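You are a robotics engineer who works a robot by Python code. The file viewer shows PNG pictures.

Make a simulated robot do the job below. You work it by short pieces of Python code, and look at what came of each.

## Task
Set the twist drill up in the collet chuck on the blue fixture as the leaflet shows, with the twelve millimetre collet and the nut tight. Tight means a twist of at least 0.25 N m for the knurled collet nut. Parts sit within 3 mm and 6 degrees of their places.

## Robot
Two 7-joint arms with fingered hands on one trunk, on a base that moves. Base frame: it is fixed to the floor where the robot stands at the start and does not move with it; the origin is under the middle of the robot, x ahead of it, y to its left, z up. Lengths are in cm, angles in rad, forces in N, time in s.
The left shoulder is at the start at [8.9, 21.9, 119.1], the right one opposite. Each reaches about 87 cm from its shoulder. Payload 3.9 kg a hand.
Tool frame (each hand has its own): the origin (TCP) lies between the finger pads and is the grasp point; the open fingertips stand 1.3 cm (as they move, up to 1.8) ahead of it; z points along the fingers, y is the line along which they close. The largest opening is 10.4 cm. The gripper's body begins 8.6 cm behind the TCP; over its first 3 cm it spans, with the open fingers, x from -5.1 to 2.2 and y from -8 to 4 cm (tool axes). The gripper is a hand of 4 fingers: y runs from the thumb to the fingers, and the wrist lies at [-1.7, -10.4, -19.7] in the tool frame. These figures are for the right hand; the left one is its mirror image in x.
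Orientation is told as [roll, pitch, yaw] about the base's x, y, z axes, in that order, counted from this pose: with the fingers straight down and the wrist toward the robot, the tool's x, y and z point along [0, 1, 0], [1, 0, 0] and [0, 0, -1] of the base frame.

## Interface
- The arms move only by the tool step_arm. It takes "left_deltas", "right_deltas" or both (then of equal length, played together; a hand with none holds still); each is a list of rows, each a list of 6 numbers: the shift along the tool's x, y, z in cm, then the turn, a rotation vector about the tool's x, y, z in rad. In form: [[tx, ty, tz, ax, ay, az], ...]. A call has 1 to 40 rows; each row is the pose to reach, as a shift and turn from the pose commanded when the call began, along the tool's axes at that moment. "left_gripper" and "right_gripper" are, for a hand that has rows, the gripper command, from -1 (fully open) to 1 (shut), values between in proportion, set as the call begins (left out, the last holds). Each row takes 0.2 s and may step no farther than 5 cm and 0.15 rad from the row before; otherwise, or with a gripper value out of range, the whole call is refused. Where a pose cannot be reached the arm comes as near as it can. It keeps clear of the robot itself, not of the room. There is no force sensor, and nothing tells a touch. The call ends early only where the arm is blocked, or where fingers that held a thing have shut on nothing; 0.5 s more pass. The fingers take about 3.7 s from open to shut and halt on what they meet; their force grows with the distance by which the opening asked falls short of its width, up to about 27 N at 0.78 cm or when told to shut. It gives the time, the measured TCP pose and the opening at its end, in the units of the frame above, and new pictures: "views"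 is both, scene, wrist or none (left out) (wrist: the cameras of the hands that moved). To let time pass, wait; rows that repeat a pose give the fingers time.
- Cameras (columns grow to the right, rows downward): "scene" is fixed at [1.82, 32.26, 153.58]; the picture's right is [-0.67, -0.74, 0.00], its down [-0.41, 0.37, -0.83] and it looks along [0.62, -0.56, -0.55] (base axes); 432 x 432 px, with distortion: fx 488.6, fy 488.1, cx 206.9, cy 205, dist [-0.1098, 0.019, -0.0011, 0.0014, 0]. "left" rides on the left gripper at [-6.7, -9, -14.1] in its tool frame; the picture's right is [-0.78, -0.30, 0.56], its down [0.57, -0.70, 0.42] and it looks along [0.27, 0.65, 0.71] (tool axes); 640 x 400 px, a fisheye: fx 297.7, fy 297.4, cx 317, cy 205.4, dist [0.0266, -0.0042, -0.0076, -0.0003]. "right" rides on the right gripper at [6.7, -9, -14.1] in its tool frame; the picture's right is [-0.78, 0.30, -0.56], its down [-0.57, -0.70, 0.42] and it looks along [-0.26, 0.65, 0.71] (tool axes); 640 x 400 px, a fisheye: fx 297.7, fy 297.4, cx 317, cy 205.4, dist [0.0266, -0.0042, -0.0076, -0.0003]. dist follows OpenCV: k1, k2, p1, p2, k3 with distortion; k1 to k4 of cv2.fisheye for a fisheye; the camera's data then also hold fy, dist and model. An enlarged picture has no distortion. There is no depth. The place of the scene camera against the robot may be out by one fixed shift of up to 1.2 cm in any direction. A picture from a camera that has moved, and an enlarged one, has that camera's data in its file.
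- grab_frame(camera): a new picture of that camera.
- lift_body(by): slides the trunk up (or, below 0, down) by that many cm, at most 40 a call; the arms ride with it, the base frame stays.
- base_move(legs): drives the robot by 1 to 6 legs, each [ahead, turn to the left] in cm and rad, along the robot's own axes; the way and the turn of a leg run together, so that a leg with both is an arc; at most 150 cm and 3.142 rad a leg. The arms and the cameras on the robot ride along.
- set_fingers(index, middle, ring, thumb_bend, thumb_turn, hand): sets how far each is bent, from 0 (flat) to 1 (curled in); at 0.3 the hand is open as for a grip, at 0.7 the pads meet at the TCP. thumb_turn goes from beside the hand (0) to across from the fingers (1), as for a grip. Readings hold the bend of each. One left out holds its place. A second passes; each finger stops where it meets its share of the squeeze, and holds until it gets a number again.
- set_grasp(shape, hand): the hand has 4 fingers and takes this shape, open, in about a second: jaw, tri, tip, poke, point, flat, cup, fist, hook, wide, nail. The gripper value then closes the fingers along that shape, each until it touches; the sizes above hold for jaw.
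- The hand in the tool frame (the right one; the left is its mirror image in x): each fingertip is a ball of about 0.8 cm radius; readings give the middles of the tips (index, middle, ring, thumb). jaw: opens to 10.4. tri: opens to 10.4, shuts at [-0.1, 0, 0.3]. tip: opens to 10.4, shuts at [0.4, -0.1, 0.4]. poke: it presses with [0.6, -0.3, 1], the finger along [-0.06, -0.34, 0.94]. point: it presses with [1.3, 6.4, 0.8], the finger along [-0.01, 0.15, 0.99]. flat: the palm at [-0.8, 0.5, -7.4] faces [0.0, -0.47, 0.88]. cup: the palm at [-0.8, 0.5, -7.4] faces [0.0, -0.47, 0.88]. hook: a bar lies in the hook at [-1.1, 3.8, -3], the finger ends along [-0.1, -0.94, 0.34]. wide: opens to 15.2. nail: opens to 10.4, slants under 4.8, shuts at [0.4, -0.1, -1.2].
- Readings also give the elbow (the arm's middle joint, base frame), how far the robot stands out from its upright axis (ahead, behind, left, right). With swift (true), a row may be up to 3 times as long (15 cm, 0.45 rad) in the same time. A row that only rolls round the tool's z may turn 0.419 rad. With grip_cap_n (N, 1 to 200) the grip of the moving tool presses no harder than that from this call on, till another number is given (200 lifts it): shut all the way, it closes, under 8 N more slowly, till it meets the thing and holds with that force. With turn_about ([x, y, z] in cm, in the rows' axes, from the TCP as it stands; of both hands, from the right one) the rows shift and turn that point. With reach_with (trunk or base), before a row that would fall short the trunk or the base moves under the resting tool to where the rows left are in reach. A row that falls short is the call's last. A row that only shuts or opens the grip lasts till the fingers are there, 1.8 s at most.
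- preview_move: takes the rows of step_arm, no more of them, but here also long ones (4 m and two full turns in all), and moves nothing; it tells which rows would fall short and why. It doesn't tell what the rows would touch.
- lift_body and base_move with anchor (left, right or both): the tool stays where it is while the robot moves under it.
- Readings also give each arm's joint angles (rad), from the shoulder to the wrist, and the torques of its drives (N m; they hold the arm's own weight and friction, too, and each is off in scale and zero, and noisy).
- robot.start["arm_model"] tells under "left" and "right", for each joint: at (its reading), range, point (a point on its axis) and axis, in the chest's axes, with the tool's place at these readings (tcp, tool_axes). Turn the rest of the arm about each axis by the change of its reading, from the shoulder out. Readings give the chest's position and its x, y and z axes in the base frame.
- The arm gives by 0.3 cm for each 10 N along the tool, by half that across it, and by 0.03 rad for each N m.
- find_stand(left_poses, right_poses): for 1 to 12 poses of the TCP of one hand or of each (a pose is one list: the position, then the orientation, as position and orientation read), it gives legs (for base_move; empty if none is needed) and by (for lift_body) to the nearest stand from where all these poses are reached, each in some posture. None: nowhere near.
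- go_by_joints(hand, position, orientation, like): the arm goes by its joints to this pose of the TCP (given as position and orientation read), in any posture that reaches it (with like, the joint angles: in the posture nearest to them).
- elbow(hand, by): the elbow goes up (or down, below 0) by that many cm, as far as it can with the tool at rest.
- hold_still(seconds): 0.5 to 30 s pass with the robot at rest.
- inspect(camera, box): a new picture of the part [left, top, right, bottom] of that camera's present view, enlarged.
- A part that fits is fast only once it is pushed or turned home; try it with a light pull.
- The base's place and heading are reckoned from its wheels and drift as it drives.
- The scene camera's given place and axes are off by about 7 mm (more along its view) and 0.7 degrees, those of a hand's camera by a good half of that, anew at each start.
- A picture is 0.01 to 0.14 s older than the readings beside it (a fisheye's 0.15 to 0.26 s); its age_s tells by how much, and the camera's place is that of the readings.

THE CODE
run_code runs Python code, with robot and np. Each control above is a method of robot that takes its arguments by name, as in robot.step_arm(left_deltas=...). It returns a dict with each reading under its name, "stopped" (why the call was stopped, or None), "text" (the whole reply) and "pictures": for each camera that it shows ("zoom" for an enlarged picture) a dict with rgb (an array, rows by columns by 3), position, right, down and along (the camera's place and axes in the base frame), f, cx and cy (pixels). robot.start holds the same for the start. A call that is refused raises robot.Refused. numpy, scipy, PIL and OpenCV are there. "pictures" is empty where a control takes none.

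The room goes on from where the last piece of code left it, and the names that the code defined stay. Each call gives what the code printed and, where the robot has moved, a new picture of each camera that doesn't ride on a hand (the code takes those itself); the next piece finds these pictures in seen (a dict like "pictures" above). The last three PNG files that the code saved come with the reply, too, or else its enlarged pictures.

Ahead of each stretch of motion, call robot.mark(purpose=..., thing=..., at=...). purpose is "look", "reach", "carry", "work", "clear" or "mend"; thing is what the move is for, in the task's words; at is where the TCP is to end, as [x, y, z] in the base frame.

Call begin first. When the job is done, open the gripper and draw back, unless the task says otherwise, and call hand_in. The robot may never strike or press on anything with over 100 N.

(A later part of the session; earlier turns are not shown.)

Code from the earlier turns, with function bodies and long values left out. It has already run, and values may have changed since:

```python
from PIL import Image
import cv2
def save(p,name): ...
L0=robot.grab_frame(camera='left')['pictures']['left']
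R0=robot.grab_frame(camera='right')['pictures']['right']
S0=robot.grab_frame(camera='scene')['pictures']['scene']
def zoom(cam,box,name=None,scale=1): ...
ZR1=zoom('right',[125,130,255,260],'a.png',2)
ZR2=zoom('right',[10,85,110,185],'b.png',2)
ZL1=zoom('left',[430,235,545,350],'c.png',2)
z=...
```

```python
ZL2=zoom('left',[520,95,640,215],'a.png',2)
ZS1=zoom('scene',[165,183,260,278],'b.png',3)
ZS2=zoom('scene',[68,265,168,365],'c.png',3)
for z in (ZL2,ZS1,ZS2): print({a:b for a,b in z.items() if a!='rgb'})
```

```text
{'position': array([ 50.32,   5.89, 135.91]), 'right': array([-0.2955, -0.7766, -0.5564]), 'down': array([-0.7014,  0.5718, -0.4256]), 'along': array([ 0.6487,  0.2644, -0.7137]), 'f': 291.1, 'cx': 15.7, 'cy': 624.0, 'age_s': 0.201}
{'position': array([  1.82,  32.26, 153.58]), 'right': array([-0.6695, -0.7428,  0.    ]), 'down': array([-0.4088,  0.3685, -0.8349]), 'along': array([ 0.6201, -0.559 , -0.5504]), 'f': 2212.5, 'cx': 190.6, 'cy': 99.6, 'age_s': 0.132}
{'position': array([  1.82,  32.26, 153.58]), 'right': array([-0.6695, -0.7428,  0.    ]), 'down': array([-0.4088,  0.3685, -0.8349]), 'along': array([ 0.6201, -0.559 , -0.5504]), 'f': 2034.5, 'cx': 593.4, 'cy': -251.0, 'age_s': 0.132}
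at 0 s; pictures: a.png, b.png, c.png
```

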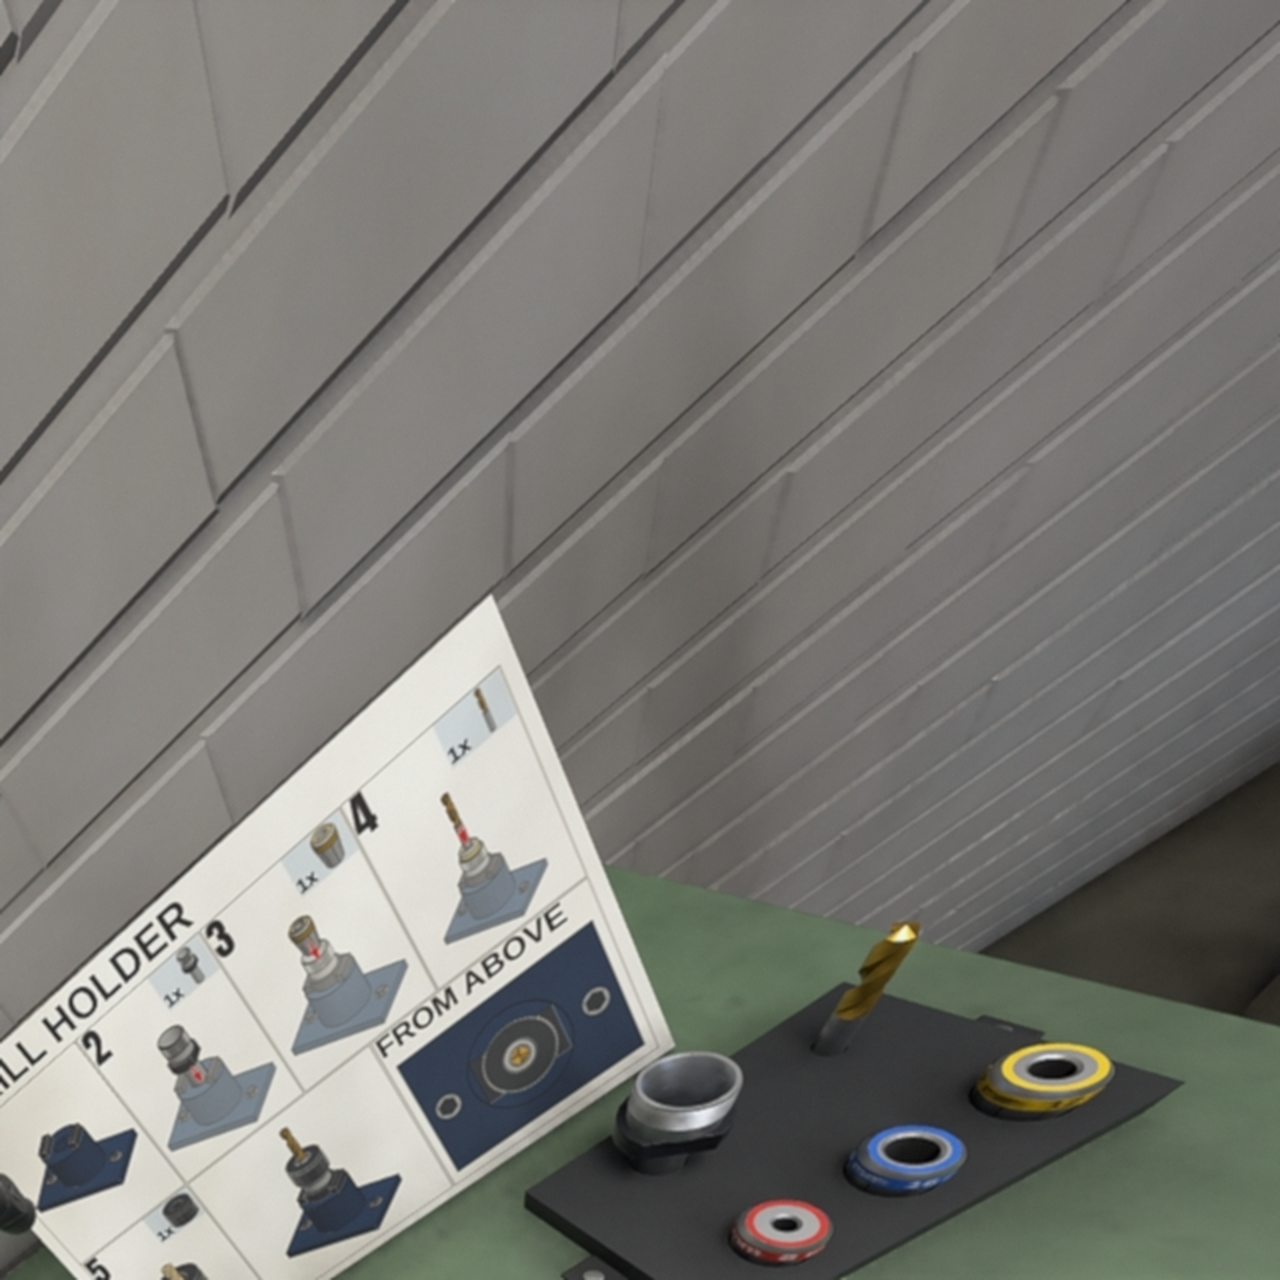

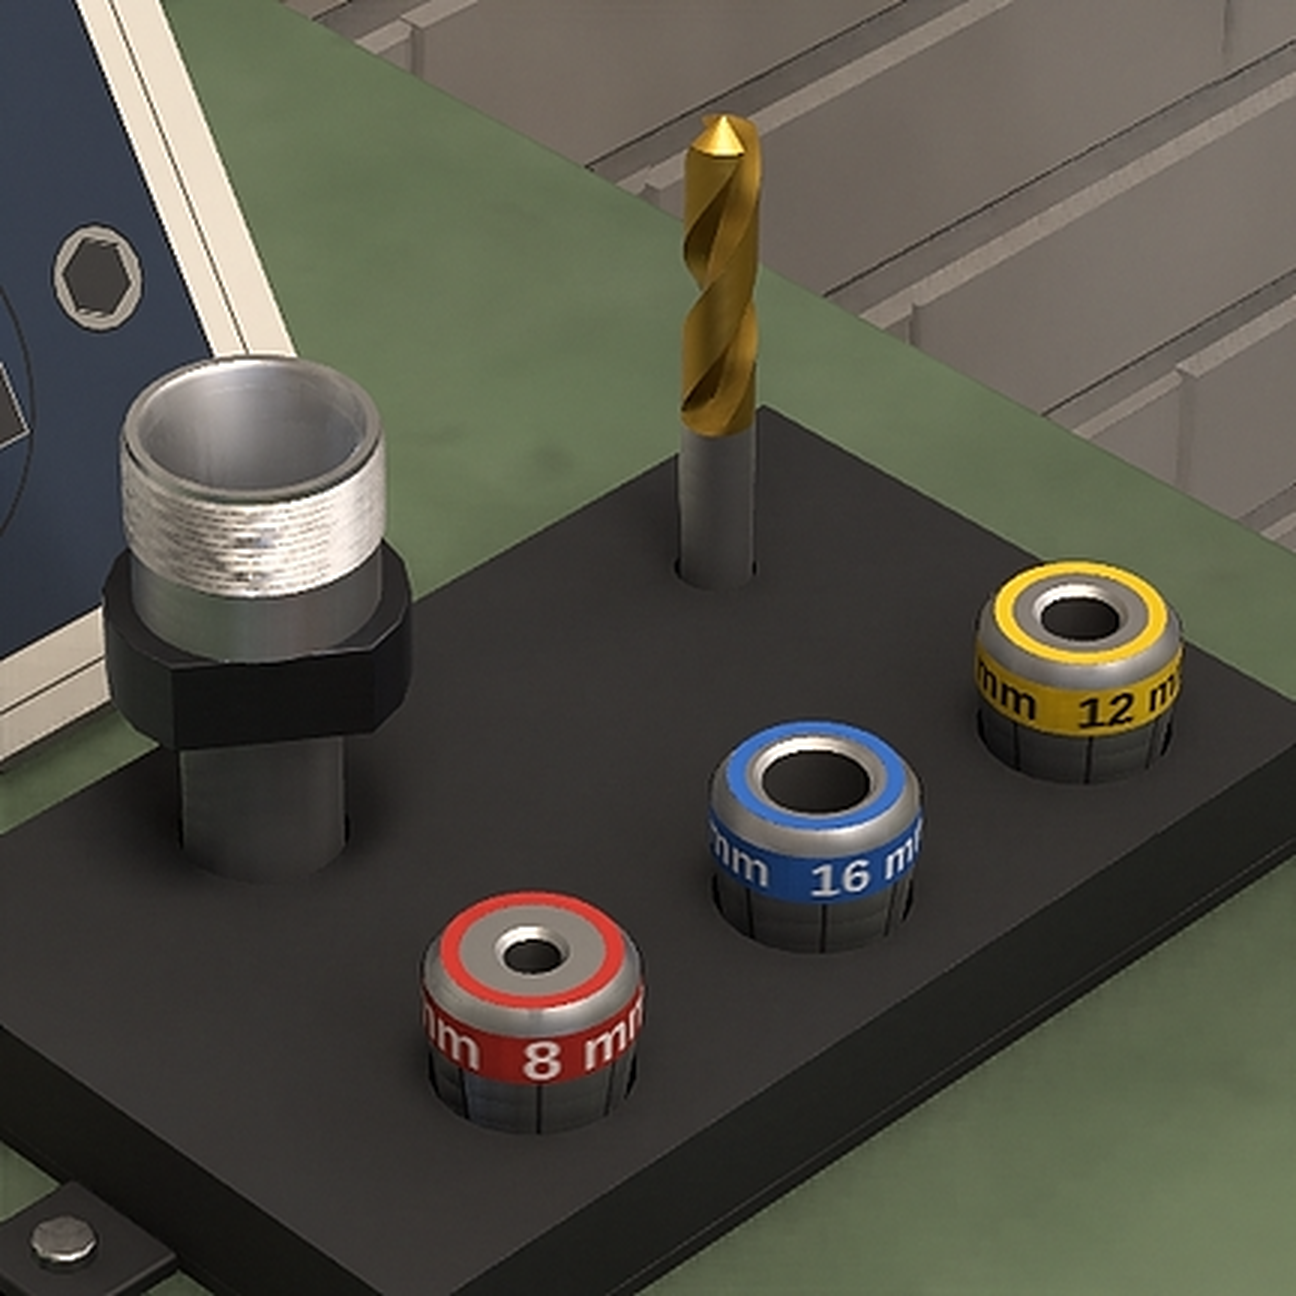

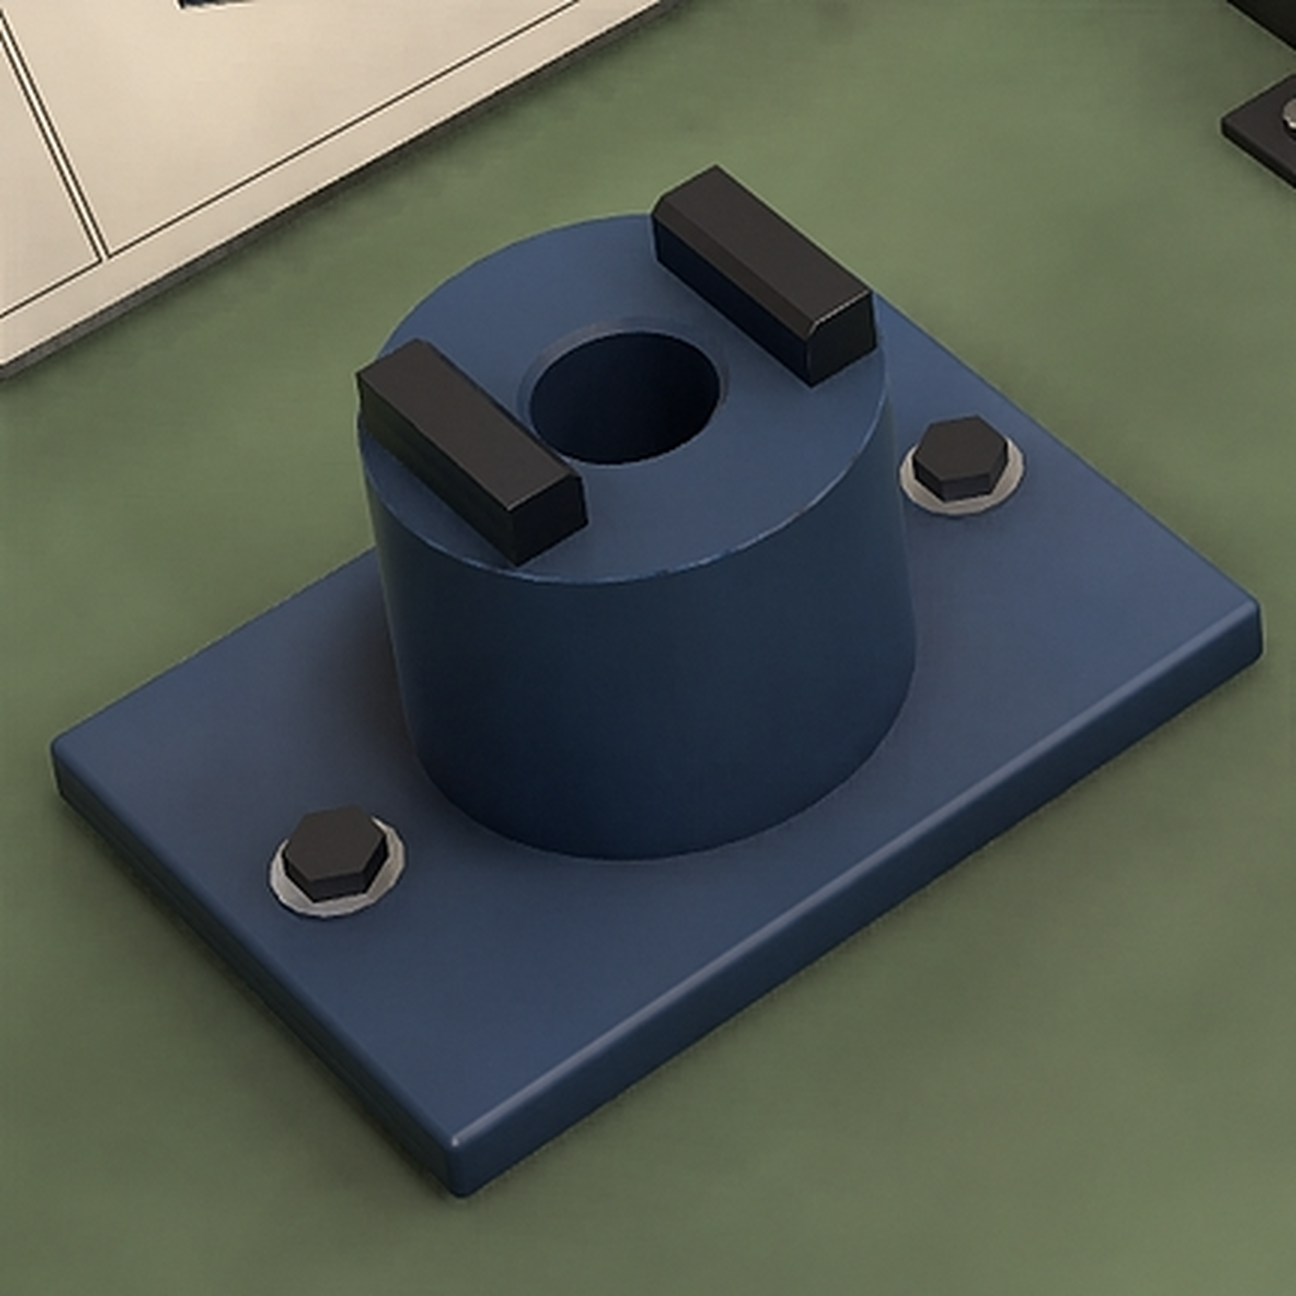

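```python
from scipy.spatial.transform import Rotation as Rot
from scipy.optimize import least_squares
np.set_printoptions(precision=3,suppress=True,linewidth=160)
def ray(p,u,v,s=1):
    u=(u+0.5)/s-0.5; v=(v+0.5)/s-0.5
    if 'model' in p:
        K=np.array([[p['f'],0,p['cx']],[0,p['fy'],p['cy']],[0,0,1]])
        pt=np.array([[[u,v]]],float)
        if p['model']=='fisheye': x,y=cv2.fisheye.undistortPoints(pt,K,np.array(p['dist']))[0,0]
        else: x,y=cv2.undistortPoints(pt,K,np.array(p['dist']))[0,0]
    else:
        x=(u-p['cx'])/p['f']; y=(v-p['cy'])/p['f']
    d=x*p['right']+y*p['down']+p['along']
    return np.array(p['position'],float),d/np.linalg.norm(d)
def tri(rays):
    A=np.zeros((3,3));b=np.zeros(3)
    for o,d in rays:
        M=np.eye(3)-np.outer(d,d);A+=M;b+=M@o
    X=np.linalg.solve(A,b)
    return X,[np.linalg.norm(np.cross(X-o,d)) for o,d in rays]
def onz(r,z):
    o,d=r; return o+d*(z-o[2])/d[2]
def proj(p,X,s=1):
    X=np.atleast_2d(X)-p['position']
    c=np.stack([X@p['right'],X@p['down'],X@p['along']],1)
    if 'model' in p:
        K=np.array([[p['f'],0,p['cx']],[0,p['fy'],p['cy']],[0,0,1]])
        if p['model']=='fisheye': uv=cv2.fisheye.projectPoints(c[None],np.zeros(3),np.zeros(3),K,np.array(p['dist']))[0][0]
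        else: uv=cv2.projectPoints(c,np.zeros(3),np.zeros(3),K,np.array(p['dist']))[0][:,0]
    else:
        uv=c[:,:2]/c[:,2:]*p['f']+[p['cx'],p['cy']]
    return (uv+0.5)*s-0.5
obs={
'hole':[(ZR2,716,614,2),(ZL1,491,474,2),(ZS2,623,391,3)],
'boltR':[(ZR2,993,857,2),(ZL1,778,372,2),(ZS2,960,446,3)],
'boltL':[(ZL1,264,671,2),(ZS2,335,843,3)],
'lugR_out_near':[(ZR2,771,697,2),(ZL1,735,457,2),(ZS2,870,290,3)],
'lugR_out_far':[(ZR2,910,629,2),(ZL1,561,278,2),(ZS2,716,165,3)],
'lugL_out_near':[(ZR2,471,532,2),(ZL1,405,650,2),(ZS2,510,510,3)],
'lugL_out_far':[(ZR2,639,470,2),(ZL1,259,463,2),(ZS2,356,373,3)],
'chuck':[(ZR1,623,286,2),(ZL2,689,1080,2),(ZS1,252,427,3)],
'red':[(ZR1,276,675,2),(ZL2,786,1223,2),(ZS1,532,949,3)],
'blue':[(ZR1,604,857,2),(ZL2,912,1149,2),(ZS1,815,775,3)],
'yellow':[(ZR1,905,1025,2),(ZL2,1057,1068,2),(ZS1,1080,612,3)],
'drilltip':[(ZR1,1144,574,2),(ZL2,908,927,2),(ZS1,724,116,3)],
'trayFR':[(ZR1,1213,774,2),(ZL2,846,983,2),(ZS1,767,405,3)],
'trayBoltL':[(ZR1,58,452,2),(ZL2,593,1276,2),(ZS1,63,1237,3)],
'trayFL':[(ZR1,350,239,2),(ZL2,526,1194,2)],
'trayNR':[(ZR1,941,1259,2),(ZL2,1184,1082,2)],
}
for k,v in obs.items():
    rs=[ray(*o) for o in v]
    print(k,*[np.array(a) for a in tri(rs)], '| hands',tri(rs[:2])[0],np.array(tri(rs[:2])[1]))
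ZR3=zoom('right',[65,212,135,282],'a.png',2)
ZS3=zoom('scene',[198,258,268,328],'b.png',3)
ZR4=zoom('right',[150,130,210,190],'c.png',2)
```

```text
hole [58.869  3.209 94.185] [0.55  0.345 0.659] | hands [59.133  3.466 94.239] [0.302 0.302]
boltR [59.19  -2.24  89.283] [0.583 0.341 0.675] | hands [59.455 -1.99  89.348] [0.323 0.323]
boltL [58.329  8.648 89.296] [0.472 0.472] | hands [58.329  8.648 89.296] [0.472 0.472]
lugR_out_near [57.274  0.112 95.215] [0.591 0.358 0.672] | hands [57.538  0.372 95.284] [0.337 0.337]
lugR_out_far [60.847  0.268 95.233] [0.542 0.373 0.678] | hands [61.139  0.549 95.236] [0.296 0.296]
lugL_out_near [56.927  6.105 95.269] [0.567 0.393 0.653] | hands [57.196  6.393 95.267] [0.344 0.344]
lugL_out_far [60.527  6.268 95.302] [0.523 0.386 0.651] | hands [60.819  6.569 95.263] [0.302 0.302]
chuck [ 66.439 -18.659  97.65 ] [0.592 0.201 0.755] | hands [ 66.637 -18.412  98.001] [0.188 0.188]
red [ 59.454 -18.007  92.071] [0.626 0.156 0.715] | hands [ 59.66  -17.748  92.459] [0.242 0.242]
blue [ 59.791 -24.076  91.993] [0.646 0.124 0.732] | hands [ 59.978 -23.765  92.457] [0.229 0.229]
yellow [ 60.027 -30.146  92.012] [0.688 0.039 0.711] | hands [ 60.16  -29.768  92.616] [0.261 0.261]
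drilltip [ 66.927 -28.731  98.712] [0.658 0.165 0.78 ] | hands [ 67.102 -28.413  99.109] [0.236 0.236]
trayFR [ 69.969 -32.684  89.83 ] [0.711 0.145 0.809] | hands [ 70.097 -32.304  90.348] [0.269 0.269]
trayBoltL [ 62.736 -11.575  88.095] [0.61  0.249 0.728] | hands [ 62.975 -11.335  88.344] [0.27 0.27]
trayFL [ 69.262 -12.229  89.992] [0.357 0.357] | hands [ 69.262 -12.229  89.992] [0.357 0.357]
trayNR [ 57.647 -32.901  90.323] [0.216 0.216] | hands [ 57.647 -32.901  90.323] [0.216 0.216]
at 0 s; pictures: a.png, b.png, c.png
```

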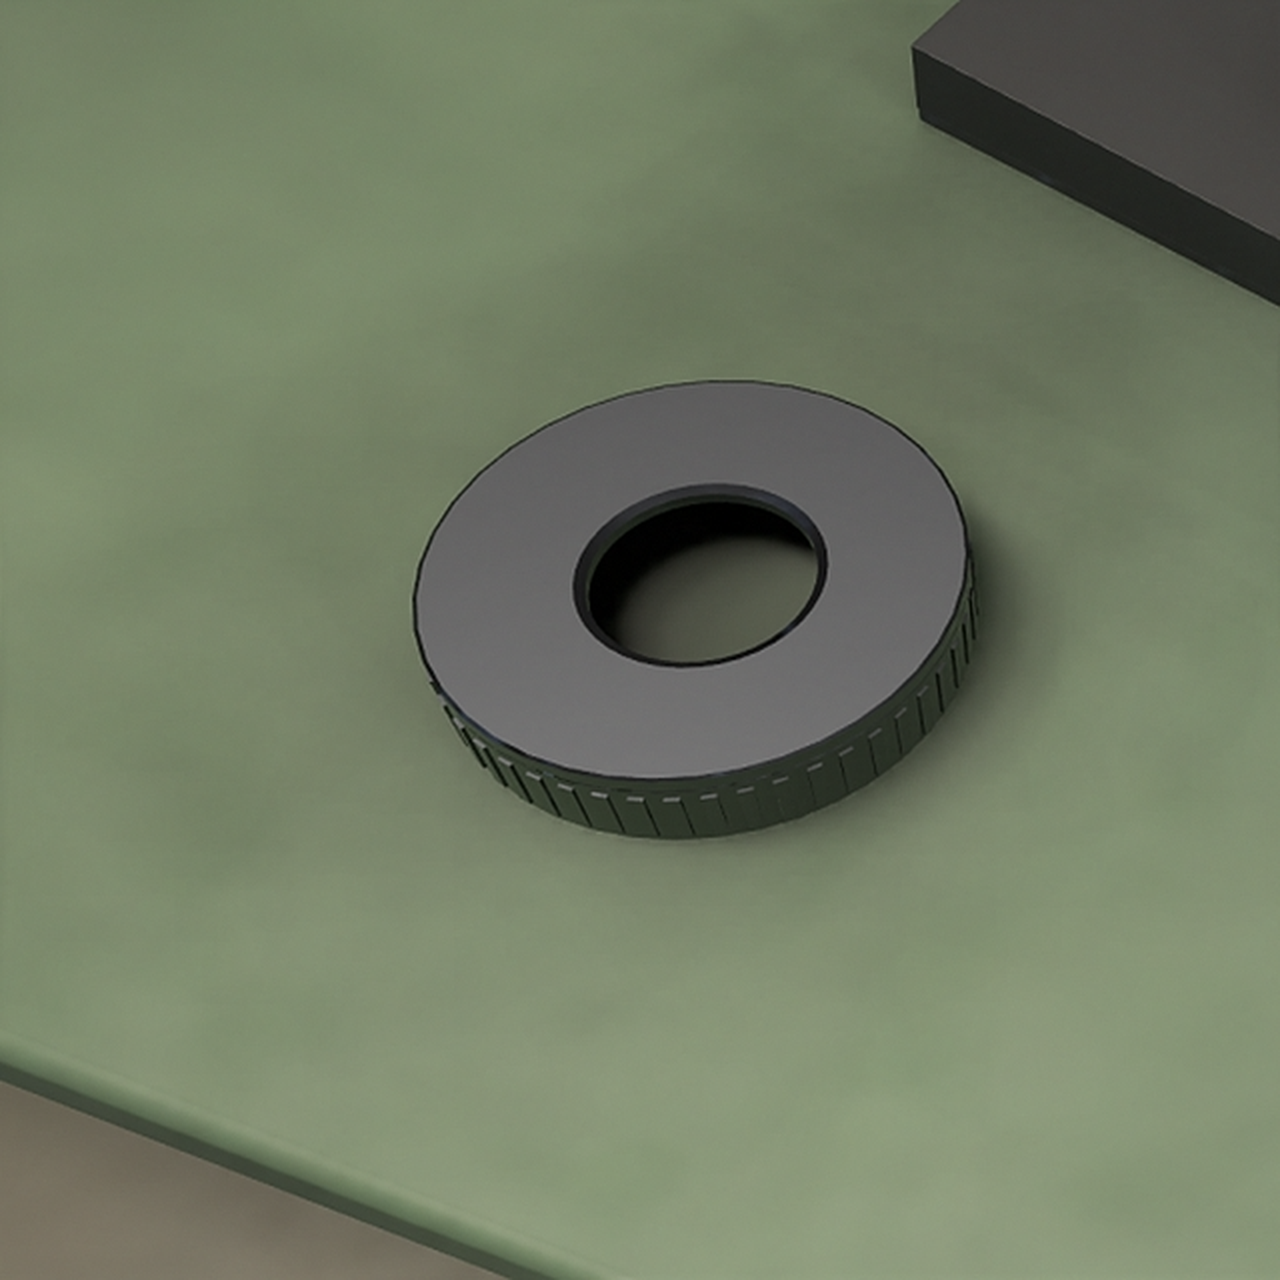

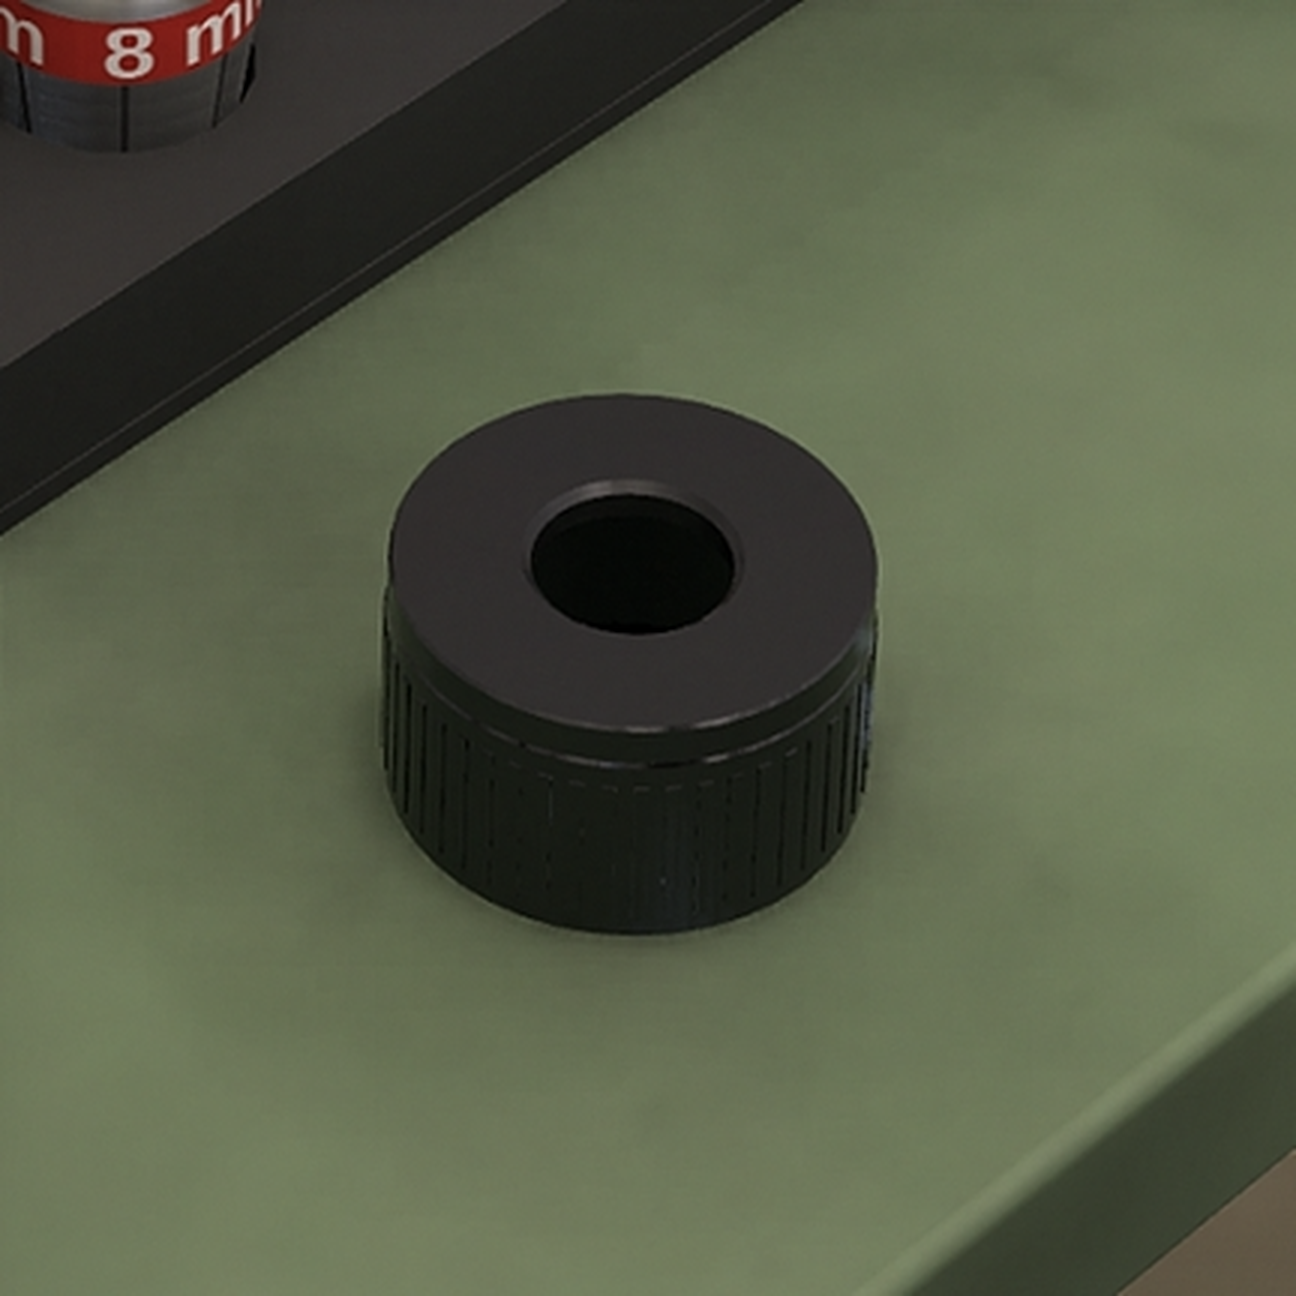

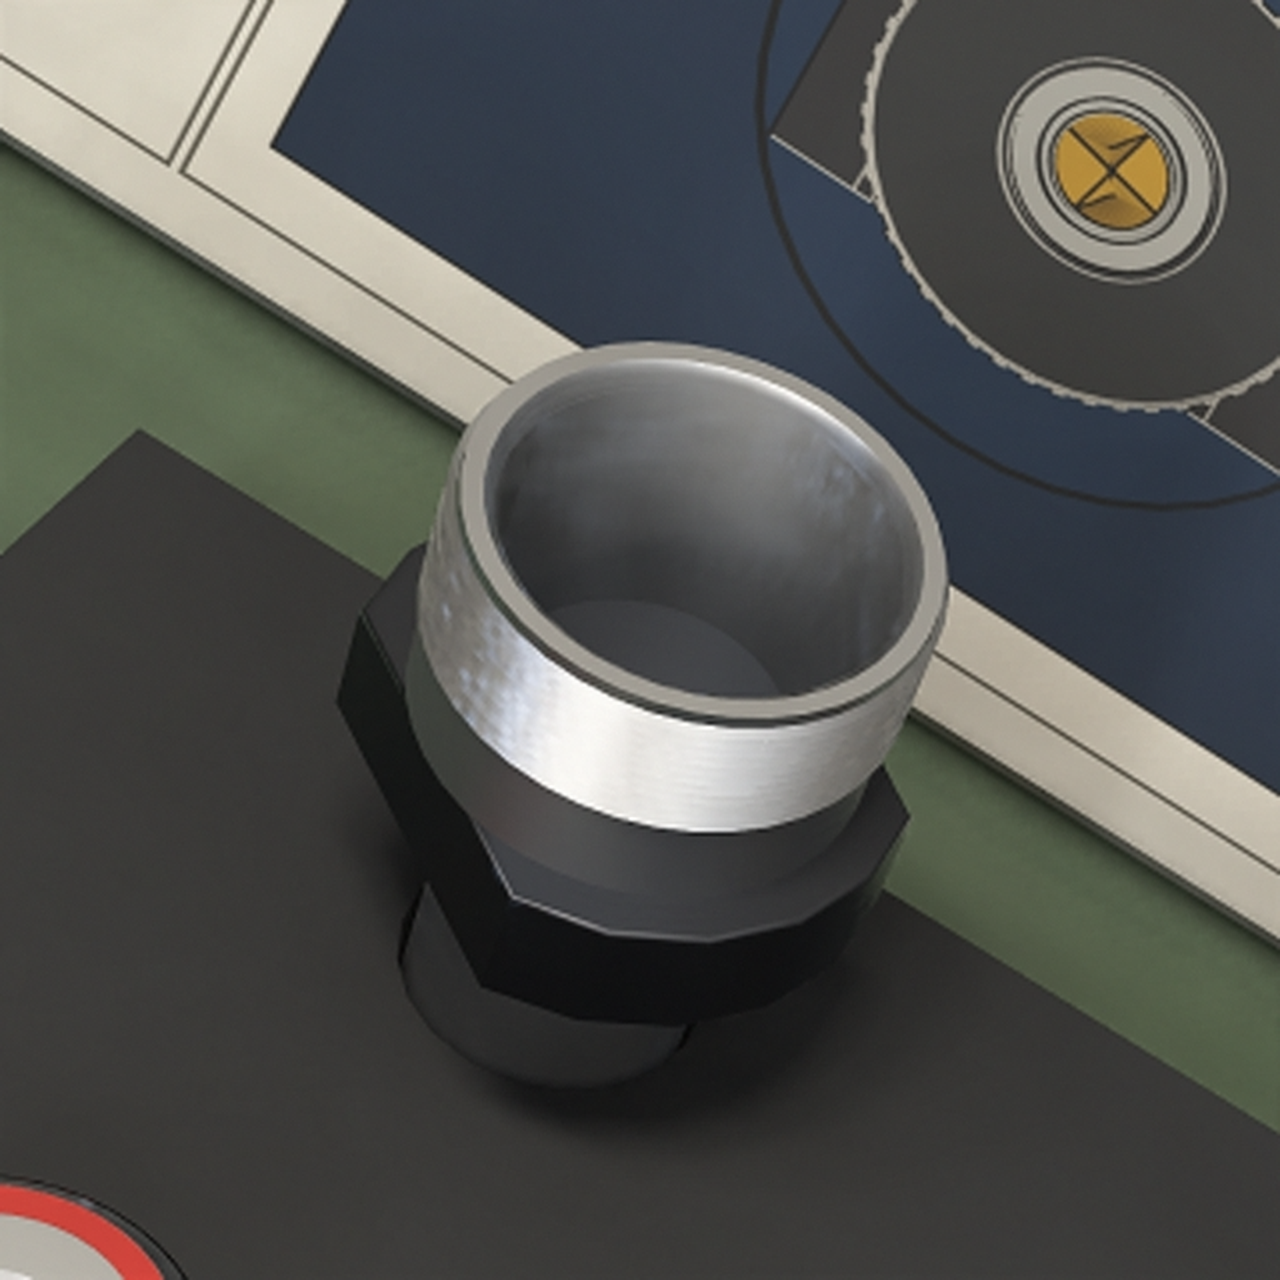

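```python
def camname(p):
    if 'cam' in p: return p['cam']
    raise KeyError
for z in (ZR1,ZR2,ZR3,ZR4,R0): z['cam']='right'
for z in (ZL1,ZL2,L0): z['cam']='left'
for z in (ZS1,ZS2,ZS3,S0): z['cam']='scene'
_zoom=zoom
def zoom(cam,box,name=None,scale=1):
    z=_zoom(cam,box,name,scale); z['cam']=cam; return z
def grab(cam,name=None,scale=1):
    p=robot.grab_frame(camera=cam)['pictures'][cam]; p['cam']=cam
    if name:
        im=Image.fromarray(p['rgb']); im.resize((int(im.width*scale),int(im.height*scale)),Image.LANCZOS).save(name)
    return p
ZS4=zoom('scene',[265,10,395,140],'a.png',3)
ZR5=zoom('right',[250,120,530,400],'b.png',2)
ZL3=zoom('left',[545,125,590,180],'c.png',2)
print(ZL3['rgb'].shape,ZR5['rgb'].shape)
```

```text
(640, 640, 3) (640, 640, 3)
at 0 s; pictures: a.png, b.png, c.png
```

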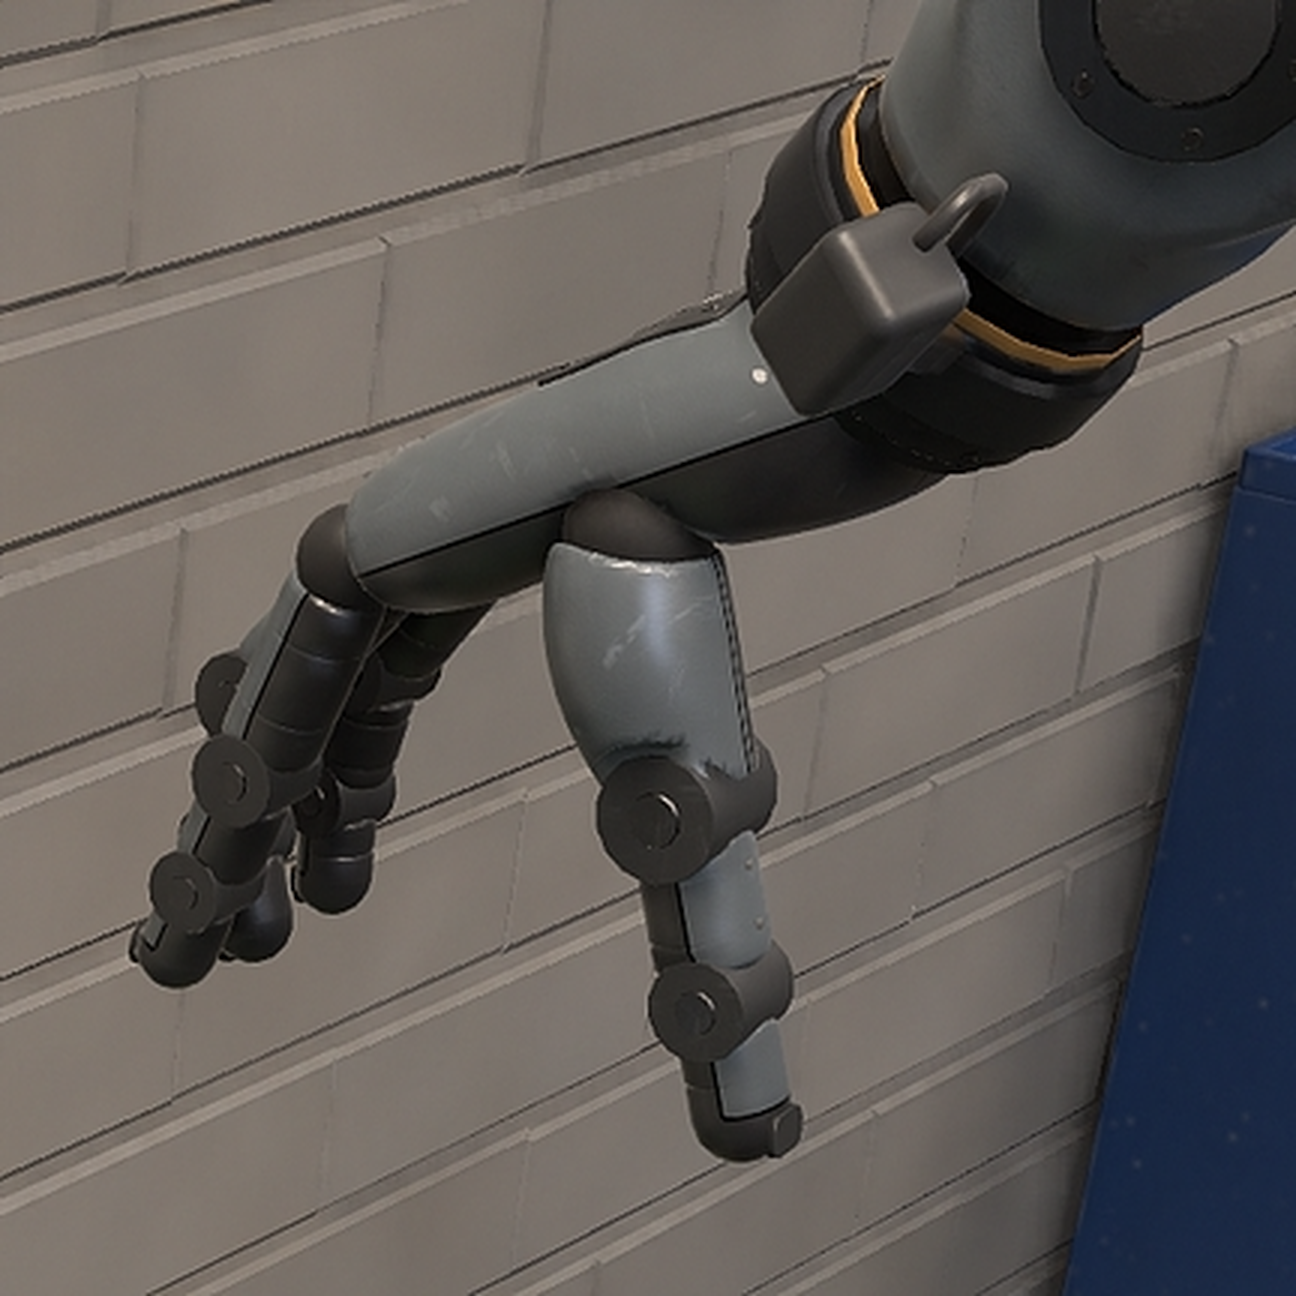

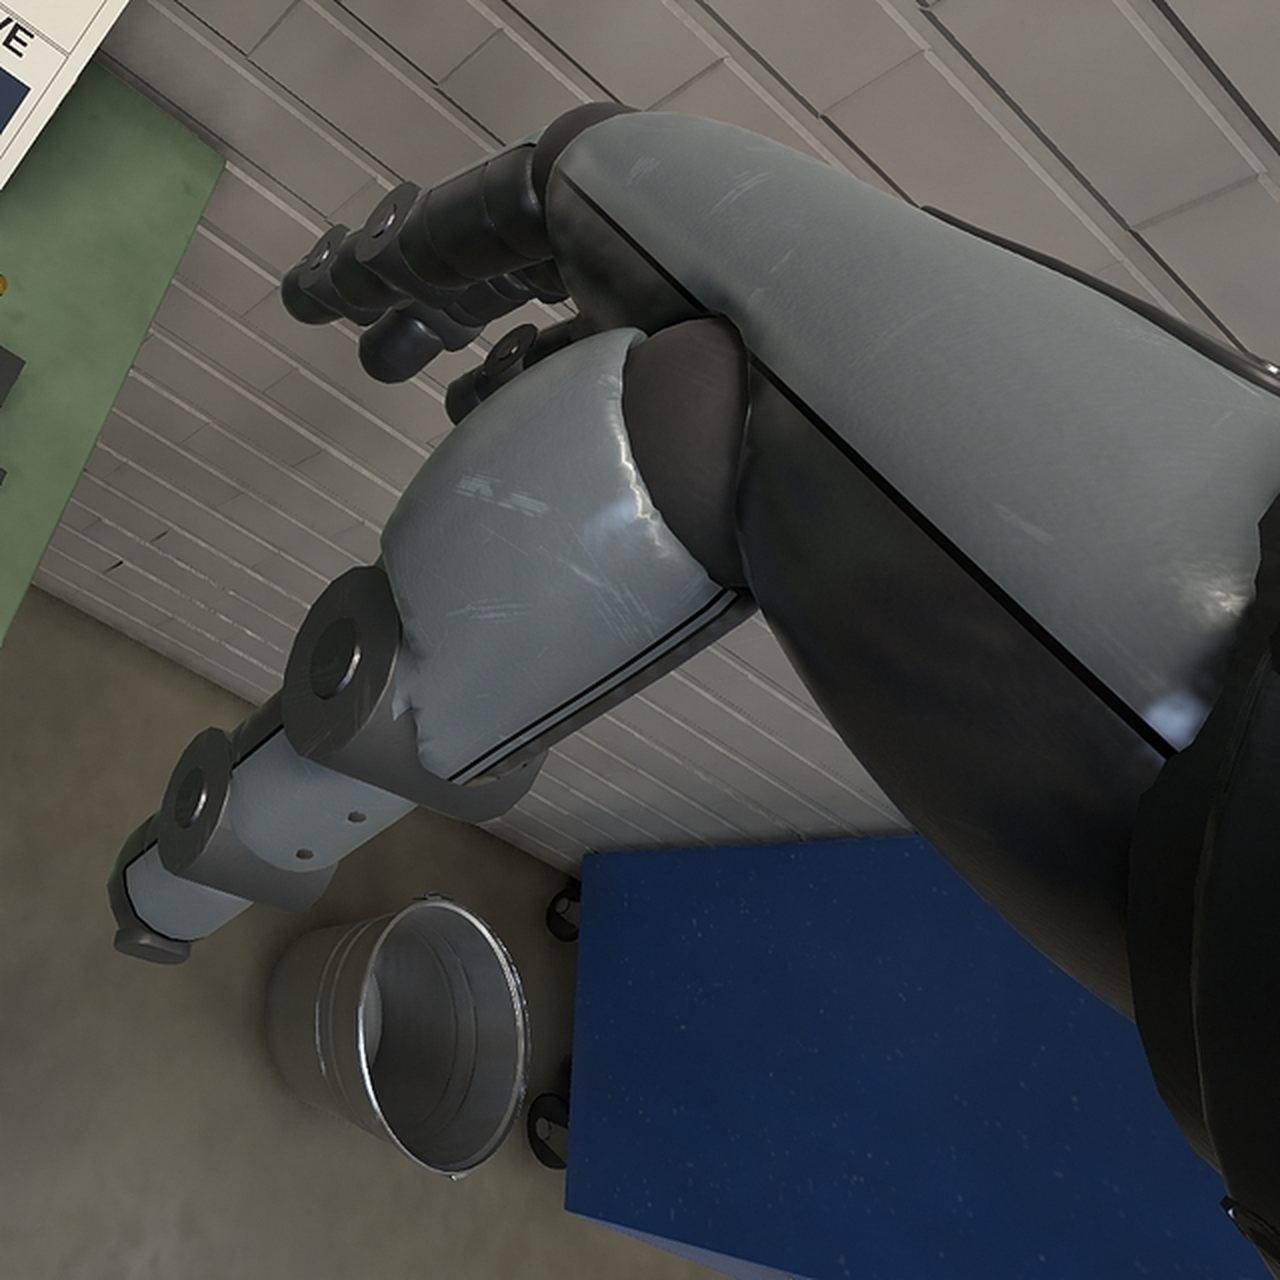

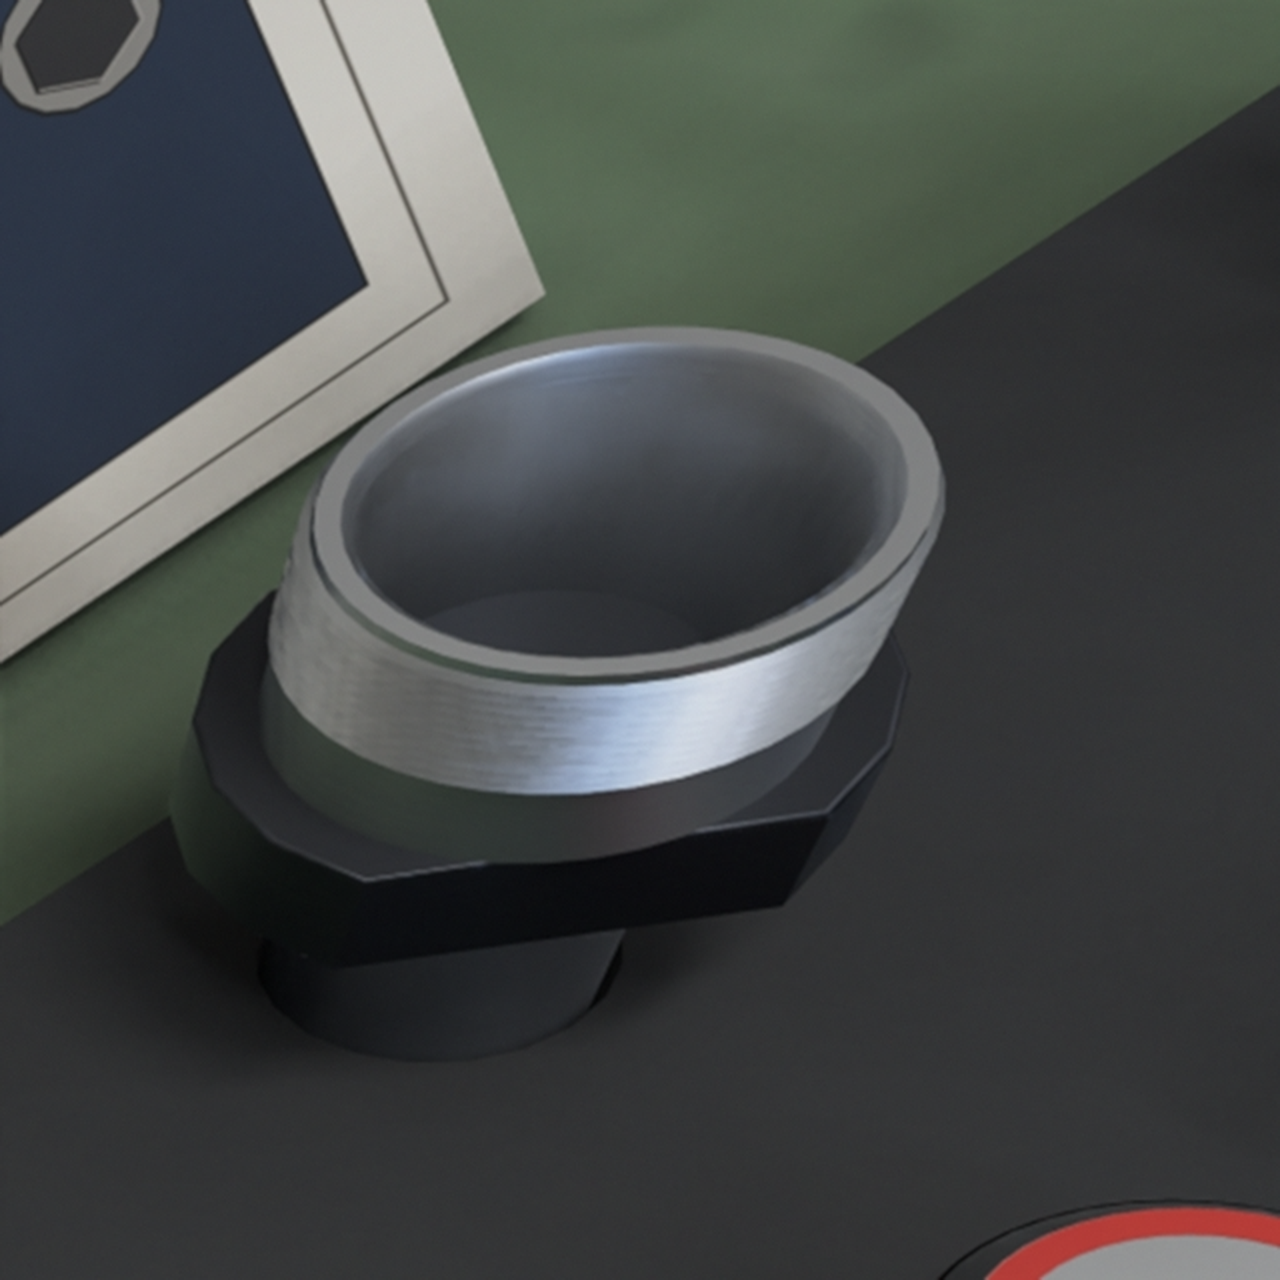

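```python
R_DOWN=np.array([[0,1,0],[1,0,0],[0,0,-1.]]).T
def Rof(o): return Rot.from_euler('xyz',o).as_matrix()@R_DOWN
def pose(r,h='right'): return np.array(r[h+'_position'],float),Rof(r[h+'_orientation'])
def tips(r,h='right'):
    p,R=pose(r,h); return p+np.array(r[h+'_fingertips'])@R.T
obs.update({
'nut':[(ZR3,701,575,2),(ZS3,633,555,3)],
'flatL':[(ZR4,360,612,2),(ZL3,364,881,2),(ZS1,172,670,3)],
'flatR':[(ZR4,513,897,2),(ZL3,829,812,2),(ZS1,373,653,3)],
'flatLb':[(ZR4,336,704,2),(ZS1,176,751,3)],
'flatRb':[(ZR4,482,986,2),(ZL3,783,905,2),(ZS1,375,733,3)],
'leafBR':[(ZR1,1021,559,2),(ZL3,546,293,2)],
'leafPicBR':[(ZR1,995,473,2),(ZL3,369,285,2)],
'leafPicBL':[(ZR1,414,101,2),(ZL2,458,1171,2)],
'leafPicTR':[(ZR1,1226,124,2),(ZL2,594,920,2)],
'leafHex':[(ZR1,1043,261,2),(ZL2,596,1001,2),(ZS1,98,277,3)],
'leafBL':[(ZR2,768,316,2),(L0,388,271.5,1),(S0,64,789,2.5)],
'leafTR':[(R0,323,46,1),(ZL2,494,595,2),(S0,360,250,2.5)],
'trayNL':[(ZR3,912,45,2),(S0,490,699,2.5)],
})
obs['chuck']=[(ZR4,703,527,2),(ZL3,628,499,2),(ZS1,252,427,3)]
T=tips(robot.start)
known=[(T[0],(ZS4,177,951,3),.08),(T[1],(ZS4,256,925,3),.08),(T[2],(ZS4,334,878,3),.08),(T[3],(ZS4,735,1118,3),.1),(T[0],(ZR5,315,290,2),.1),(T[1],(ZR5,394,348,2),.08)]
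for X,o,s in known: print(proj(o[0],X,o[3]),o[1:3])
CAL={c:np.zeros(6) for c in ('scene','left','right')}
def corr(p,cal=None):
    c=(cal or CAL)[p['cam']]
    M=np.stack([p['right'],p['down'],p['along']],1)
    q=dict(p); q['position']=p['position']+M@c[:3]
    M2=M@Rot.from_rotvec(c[3:]).as_matrix()
    q['right'],q['down'],q['along']=M2.T
    return q
samez=[['red','blue','yellow'],['trayFR','trayFL','trayNR','trayNL'],['lugR_out_near','lugR_out_far','lugL_out_near','lugL_out_far'],['boltR','boltL'],['leafBR','leafBL']]
def BA(obs,known,verbose=True):
    names=list(obs); cams=['scene','left','right']
    def prep(o):
        p=o[0]; oo,d=ray(*o); M=np.stack([p['right'],p['down'],p['along']],1)
        sig=np.hypot(0.7/p['f'],0.0004)
        return cams.index(p['cam']),oo,M,M.T@d,sig
    O=[(i,)+prep(o) for i,n in enumerate(names) for o in obs[n]]
    Kn=[(X,s)+prep(o) for X,o,s in known]
    x0=np.concatenate([np.zeros(18)]+[tri([ray(*o) for o in obs[n]])[0] for n in names])
    def f(x):
        C=x[:18].reshape(3,6); P=x[18:].reshape(-1,3); Rs=Rot.from_rotvec(C[:,3:]).as_matrix(); res=[]
        for i,c,o,M,dc,sig in O:
            v=P[i]-o-M@C[c,:3]; res+=list(np.cross(v/np.linalg.norm(v),M@Rs[c]@dc)/sig)
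        for X,s,c,o,M,dc,sig in Kn:
            v=X-o-M@C[c,:3]; res+=list(np.cross(v,M@Rs[c]@dc)/s)
        for g in samez:
            z=np.array([P[names.index(n),2] for n in g if n in names]); res+=list((z-z.mean())/0.02)
        res+=list(C[0,:3]/0.7)+list(C[0,3:]/0.008)
        for c in (1,2): res+=list(C[c,:3]/0.25)+list(C[c,3:]/0.005)
        return np.array(res)
    s=least_squares(f,x0,loss='soft_l1')
    cov=np.linalg.inv(s.jac.T@s.jac); sd=np.sqrt(np.diag(cov))
    cal={c:s.x[6*i:6*i+6] for i,c in enumerate(cams)}
    P={n:s.x[18+3*i:21+3*i] for i,n in enumerate(names)}
    if verbose:
        print(cal, s.cost)
        r=np.linalg.norm(s.fun[:3*len(O)].reshape(-1,3),axis=1)
        for i,n in enumerate(names): print(n,P[n],sd[18+3*i:21+3*i],np.round([r[j] for j,o in enumerate(O) if o[0]==i],1))
        print('known',np.round(np.linalg.norm(s.fun[3*len(O):3*len(O)+3*len(Kn)].reshape(-1,3),axis=1),1))
    return cal,P
CAL,P=BA(obs,known)
d=P['flatL']-P['flatR']; print('flat dir',np.degrees(np.arctan2(d[1],d[0])),np.linalg.norm(d))
for a,b in (('lugR_out_far','lugR_out_near'),('lugL_out_far','lugL_out_near'),('boltL','boltR'),('lugL_out_near','lugR_out_near'),('lugL_out_far','lugR_out_far')):
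    d=P[a]-P[b]; print(a,b,np.degrees(np.arctan2(d[1],d[0])),np.linalg.norm(d))
```

```text
[[116.01  925.087]] (177, 951)
[[189.641 900.706]] (256, 925)
[[279.799 851.094]] (334, 878)
[[ 679.727 1084.749]] (735, 1118)
[[292.84  288.089]] (315, 290)
[[367.761 346.956]] (394, 348)
{'scene': array([-0.42 , -0.161, -0.052,  0.003, -0.007, -0.004]), 'left': array([ 0.043,  0.064,  0.175, -0.001,  0.001,  0.001]), 'right': array([-0.331, -0.011, -0.184,  0.001, -0.009,  0.   ])} 15.393876682072758
hole [58.672  3.688 94.818] [0.22  0.183 0.271] [0.3 0.4 0.4]
boltR [58.967 -1.679 90.036] [0.224 0.168 0.299] [0.4 0.6 0.6]
boltL [58.411  9.062 90.035] [0.239 0.213 0.3  ] [0.1 0.2]
lugR_out_near [57.083  0.635 95.877] [0.207 0.17  0.258] [1.  0.8 0.4]
lugR_out_far [60.625  0.807 95.877] [0.22  0.172 0.259] [0.6 0.6 0.4]
lugL_out_near [56.74   6.552 95.878] [0.216 0.195 0.259] [0.6 0.3 0.1]
lugL_out_far [60.319  6.725 95.88 ] [0.229 0.197 0.26 ] [0.3 0.4 0.5]
chuck [ 66.184 -17.884  98.257] [0.208 0.119 0.224] [0.1 0.5 1. ]
red [ 59.242 -17.224  92.854] [0.193 0.125 0.251] [0.1 0.3 0.1]
blue [ 59.551 -23.181  92.853] [0.19  0.125 0.252] [0.1 0.5 0.1]
yellow [ 59.837 -29.141  92.855] [0.189 0.137 0.252] [0.1 0.4 0.1]
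drilltip [ 66.69  -27.795  99.347] [0.211 0.127 0.225] [0.1 0.5 0.1]
trayFR [ 69.616 -31.594  90.69 ] [0.259 0.17  0.293] [0.2 0.4 0.4]
trayBoltL [ 62.456 -10.872  88.919] [0.227 0.144 0.296] [0.1 0.2 0. ]
trayFL [ 68.663 -11.792  90.687] [0.261 0.154 0.294] [0.3 1.5]
trayNR [ 57.26  -32.218  90.688] [0.186 0.153 0.294] [0.1 0.5]
nut [ 49.466 -15.652  91.093] [0.171 0.127 0.258] [0. 0.]
flatL [ 65.565 -15.68   95.17 ] [0.215 0.126 0.246] [1.1 1.2 0. ]
flatR [ 63.996 -18.228  95.165] [0.206 0.122 0.245] [0.4 0.2 1.1]
flatLb [ 65.538 -15.678  93.676] [0.221 0.129 0.261] [0.1 0.2]
flatRb [ 63.973 -18.223  93.644] [0.21  0.124 0.256] [0.1 0.1 0.4]
leafBR [ 72.724 -25.46   88.891] [0.274 0.163 0.322] [0.2 0.1]
leafPicBR [ 73.398 -23.92   90.088] [0.271 0.154 0.305] [0.4 0.3]
leafPicBL [ 72.731 -10.283  90.097] [0.301 0.167 0.35 ] [0.2 0.7]
leafPicTR [ 78.193 -23.71   98.577] [0.314 0.145 0.281] [0.  0.2]
leafHex [ 75.722 -22.233  94.348] [0.286 0.146 0.28 ] [0.4 0.3 0.4]
leafBL [70.723 16.231 88.893] [0.318 0.282 0.323] [0.6 1.5 0.5]
leafTR [ 87.542 -24.733 114.776] [0.374 0.179 0.215] [0.9 0.9 0.8]
trayNL [ 56.268 -12.46   90.688] [0.197 0.14  0.293] [0.1 0.4]
known [0.4 1.8 1.2 1.3 0.4 0.9]
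flat dir 58.362183847705886 2.9919066636059246
lugR_out_far lugR_out_near 2.7753393011356438 3.545973929769925
lugL_out_far lugL_out_near 2.7704090169642743 3.5829733708219327
boltL boltR 92.9664195564112 10.75586992064181
lugL_out_near lugR_out_near 93.32312254928212 5.926704632964041
lugL_out_far lugR_out_far 92.96544625748425 5.926158368137141
at 0 s; pictures: none, as the robot has not moved
```

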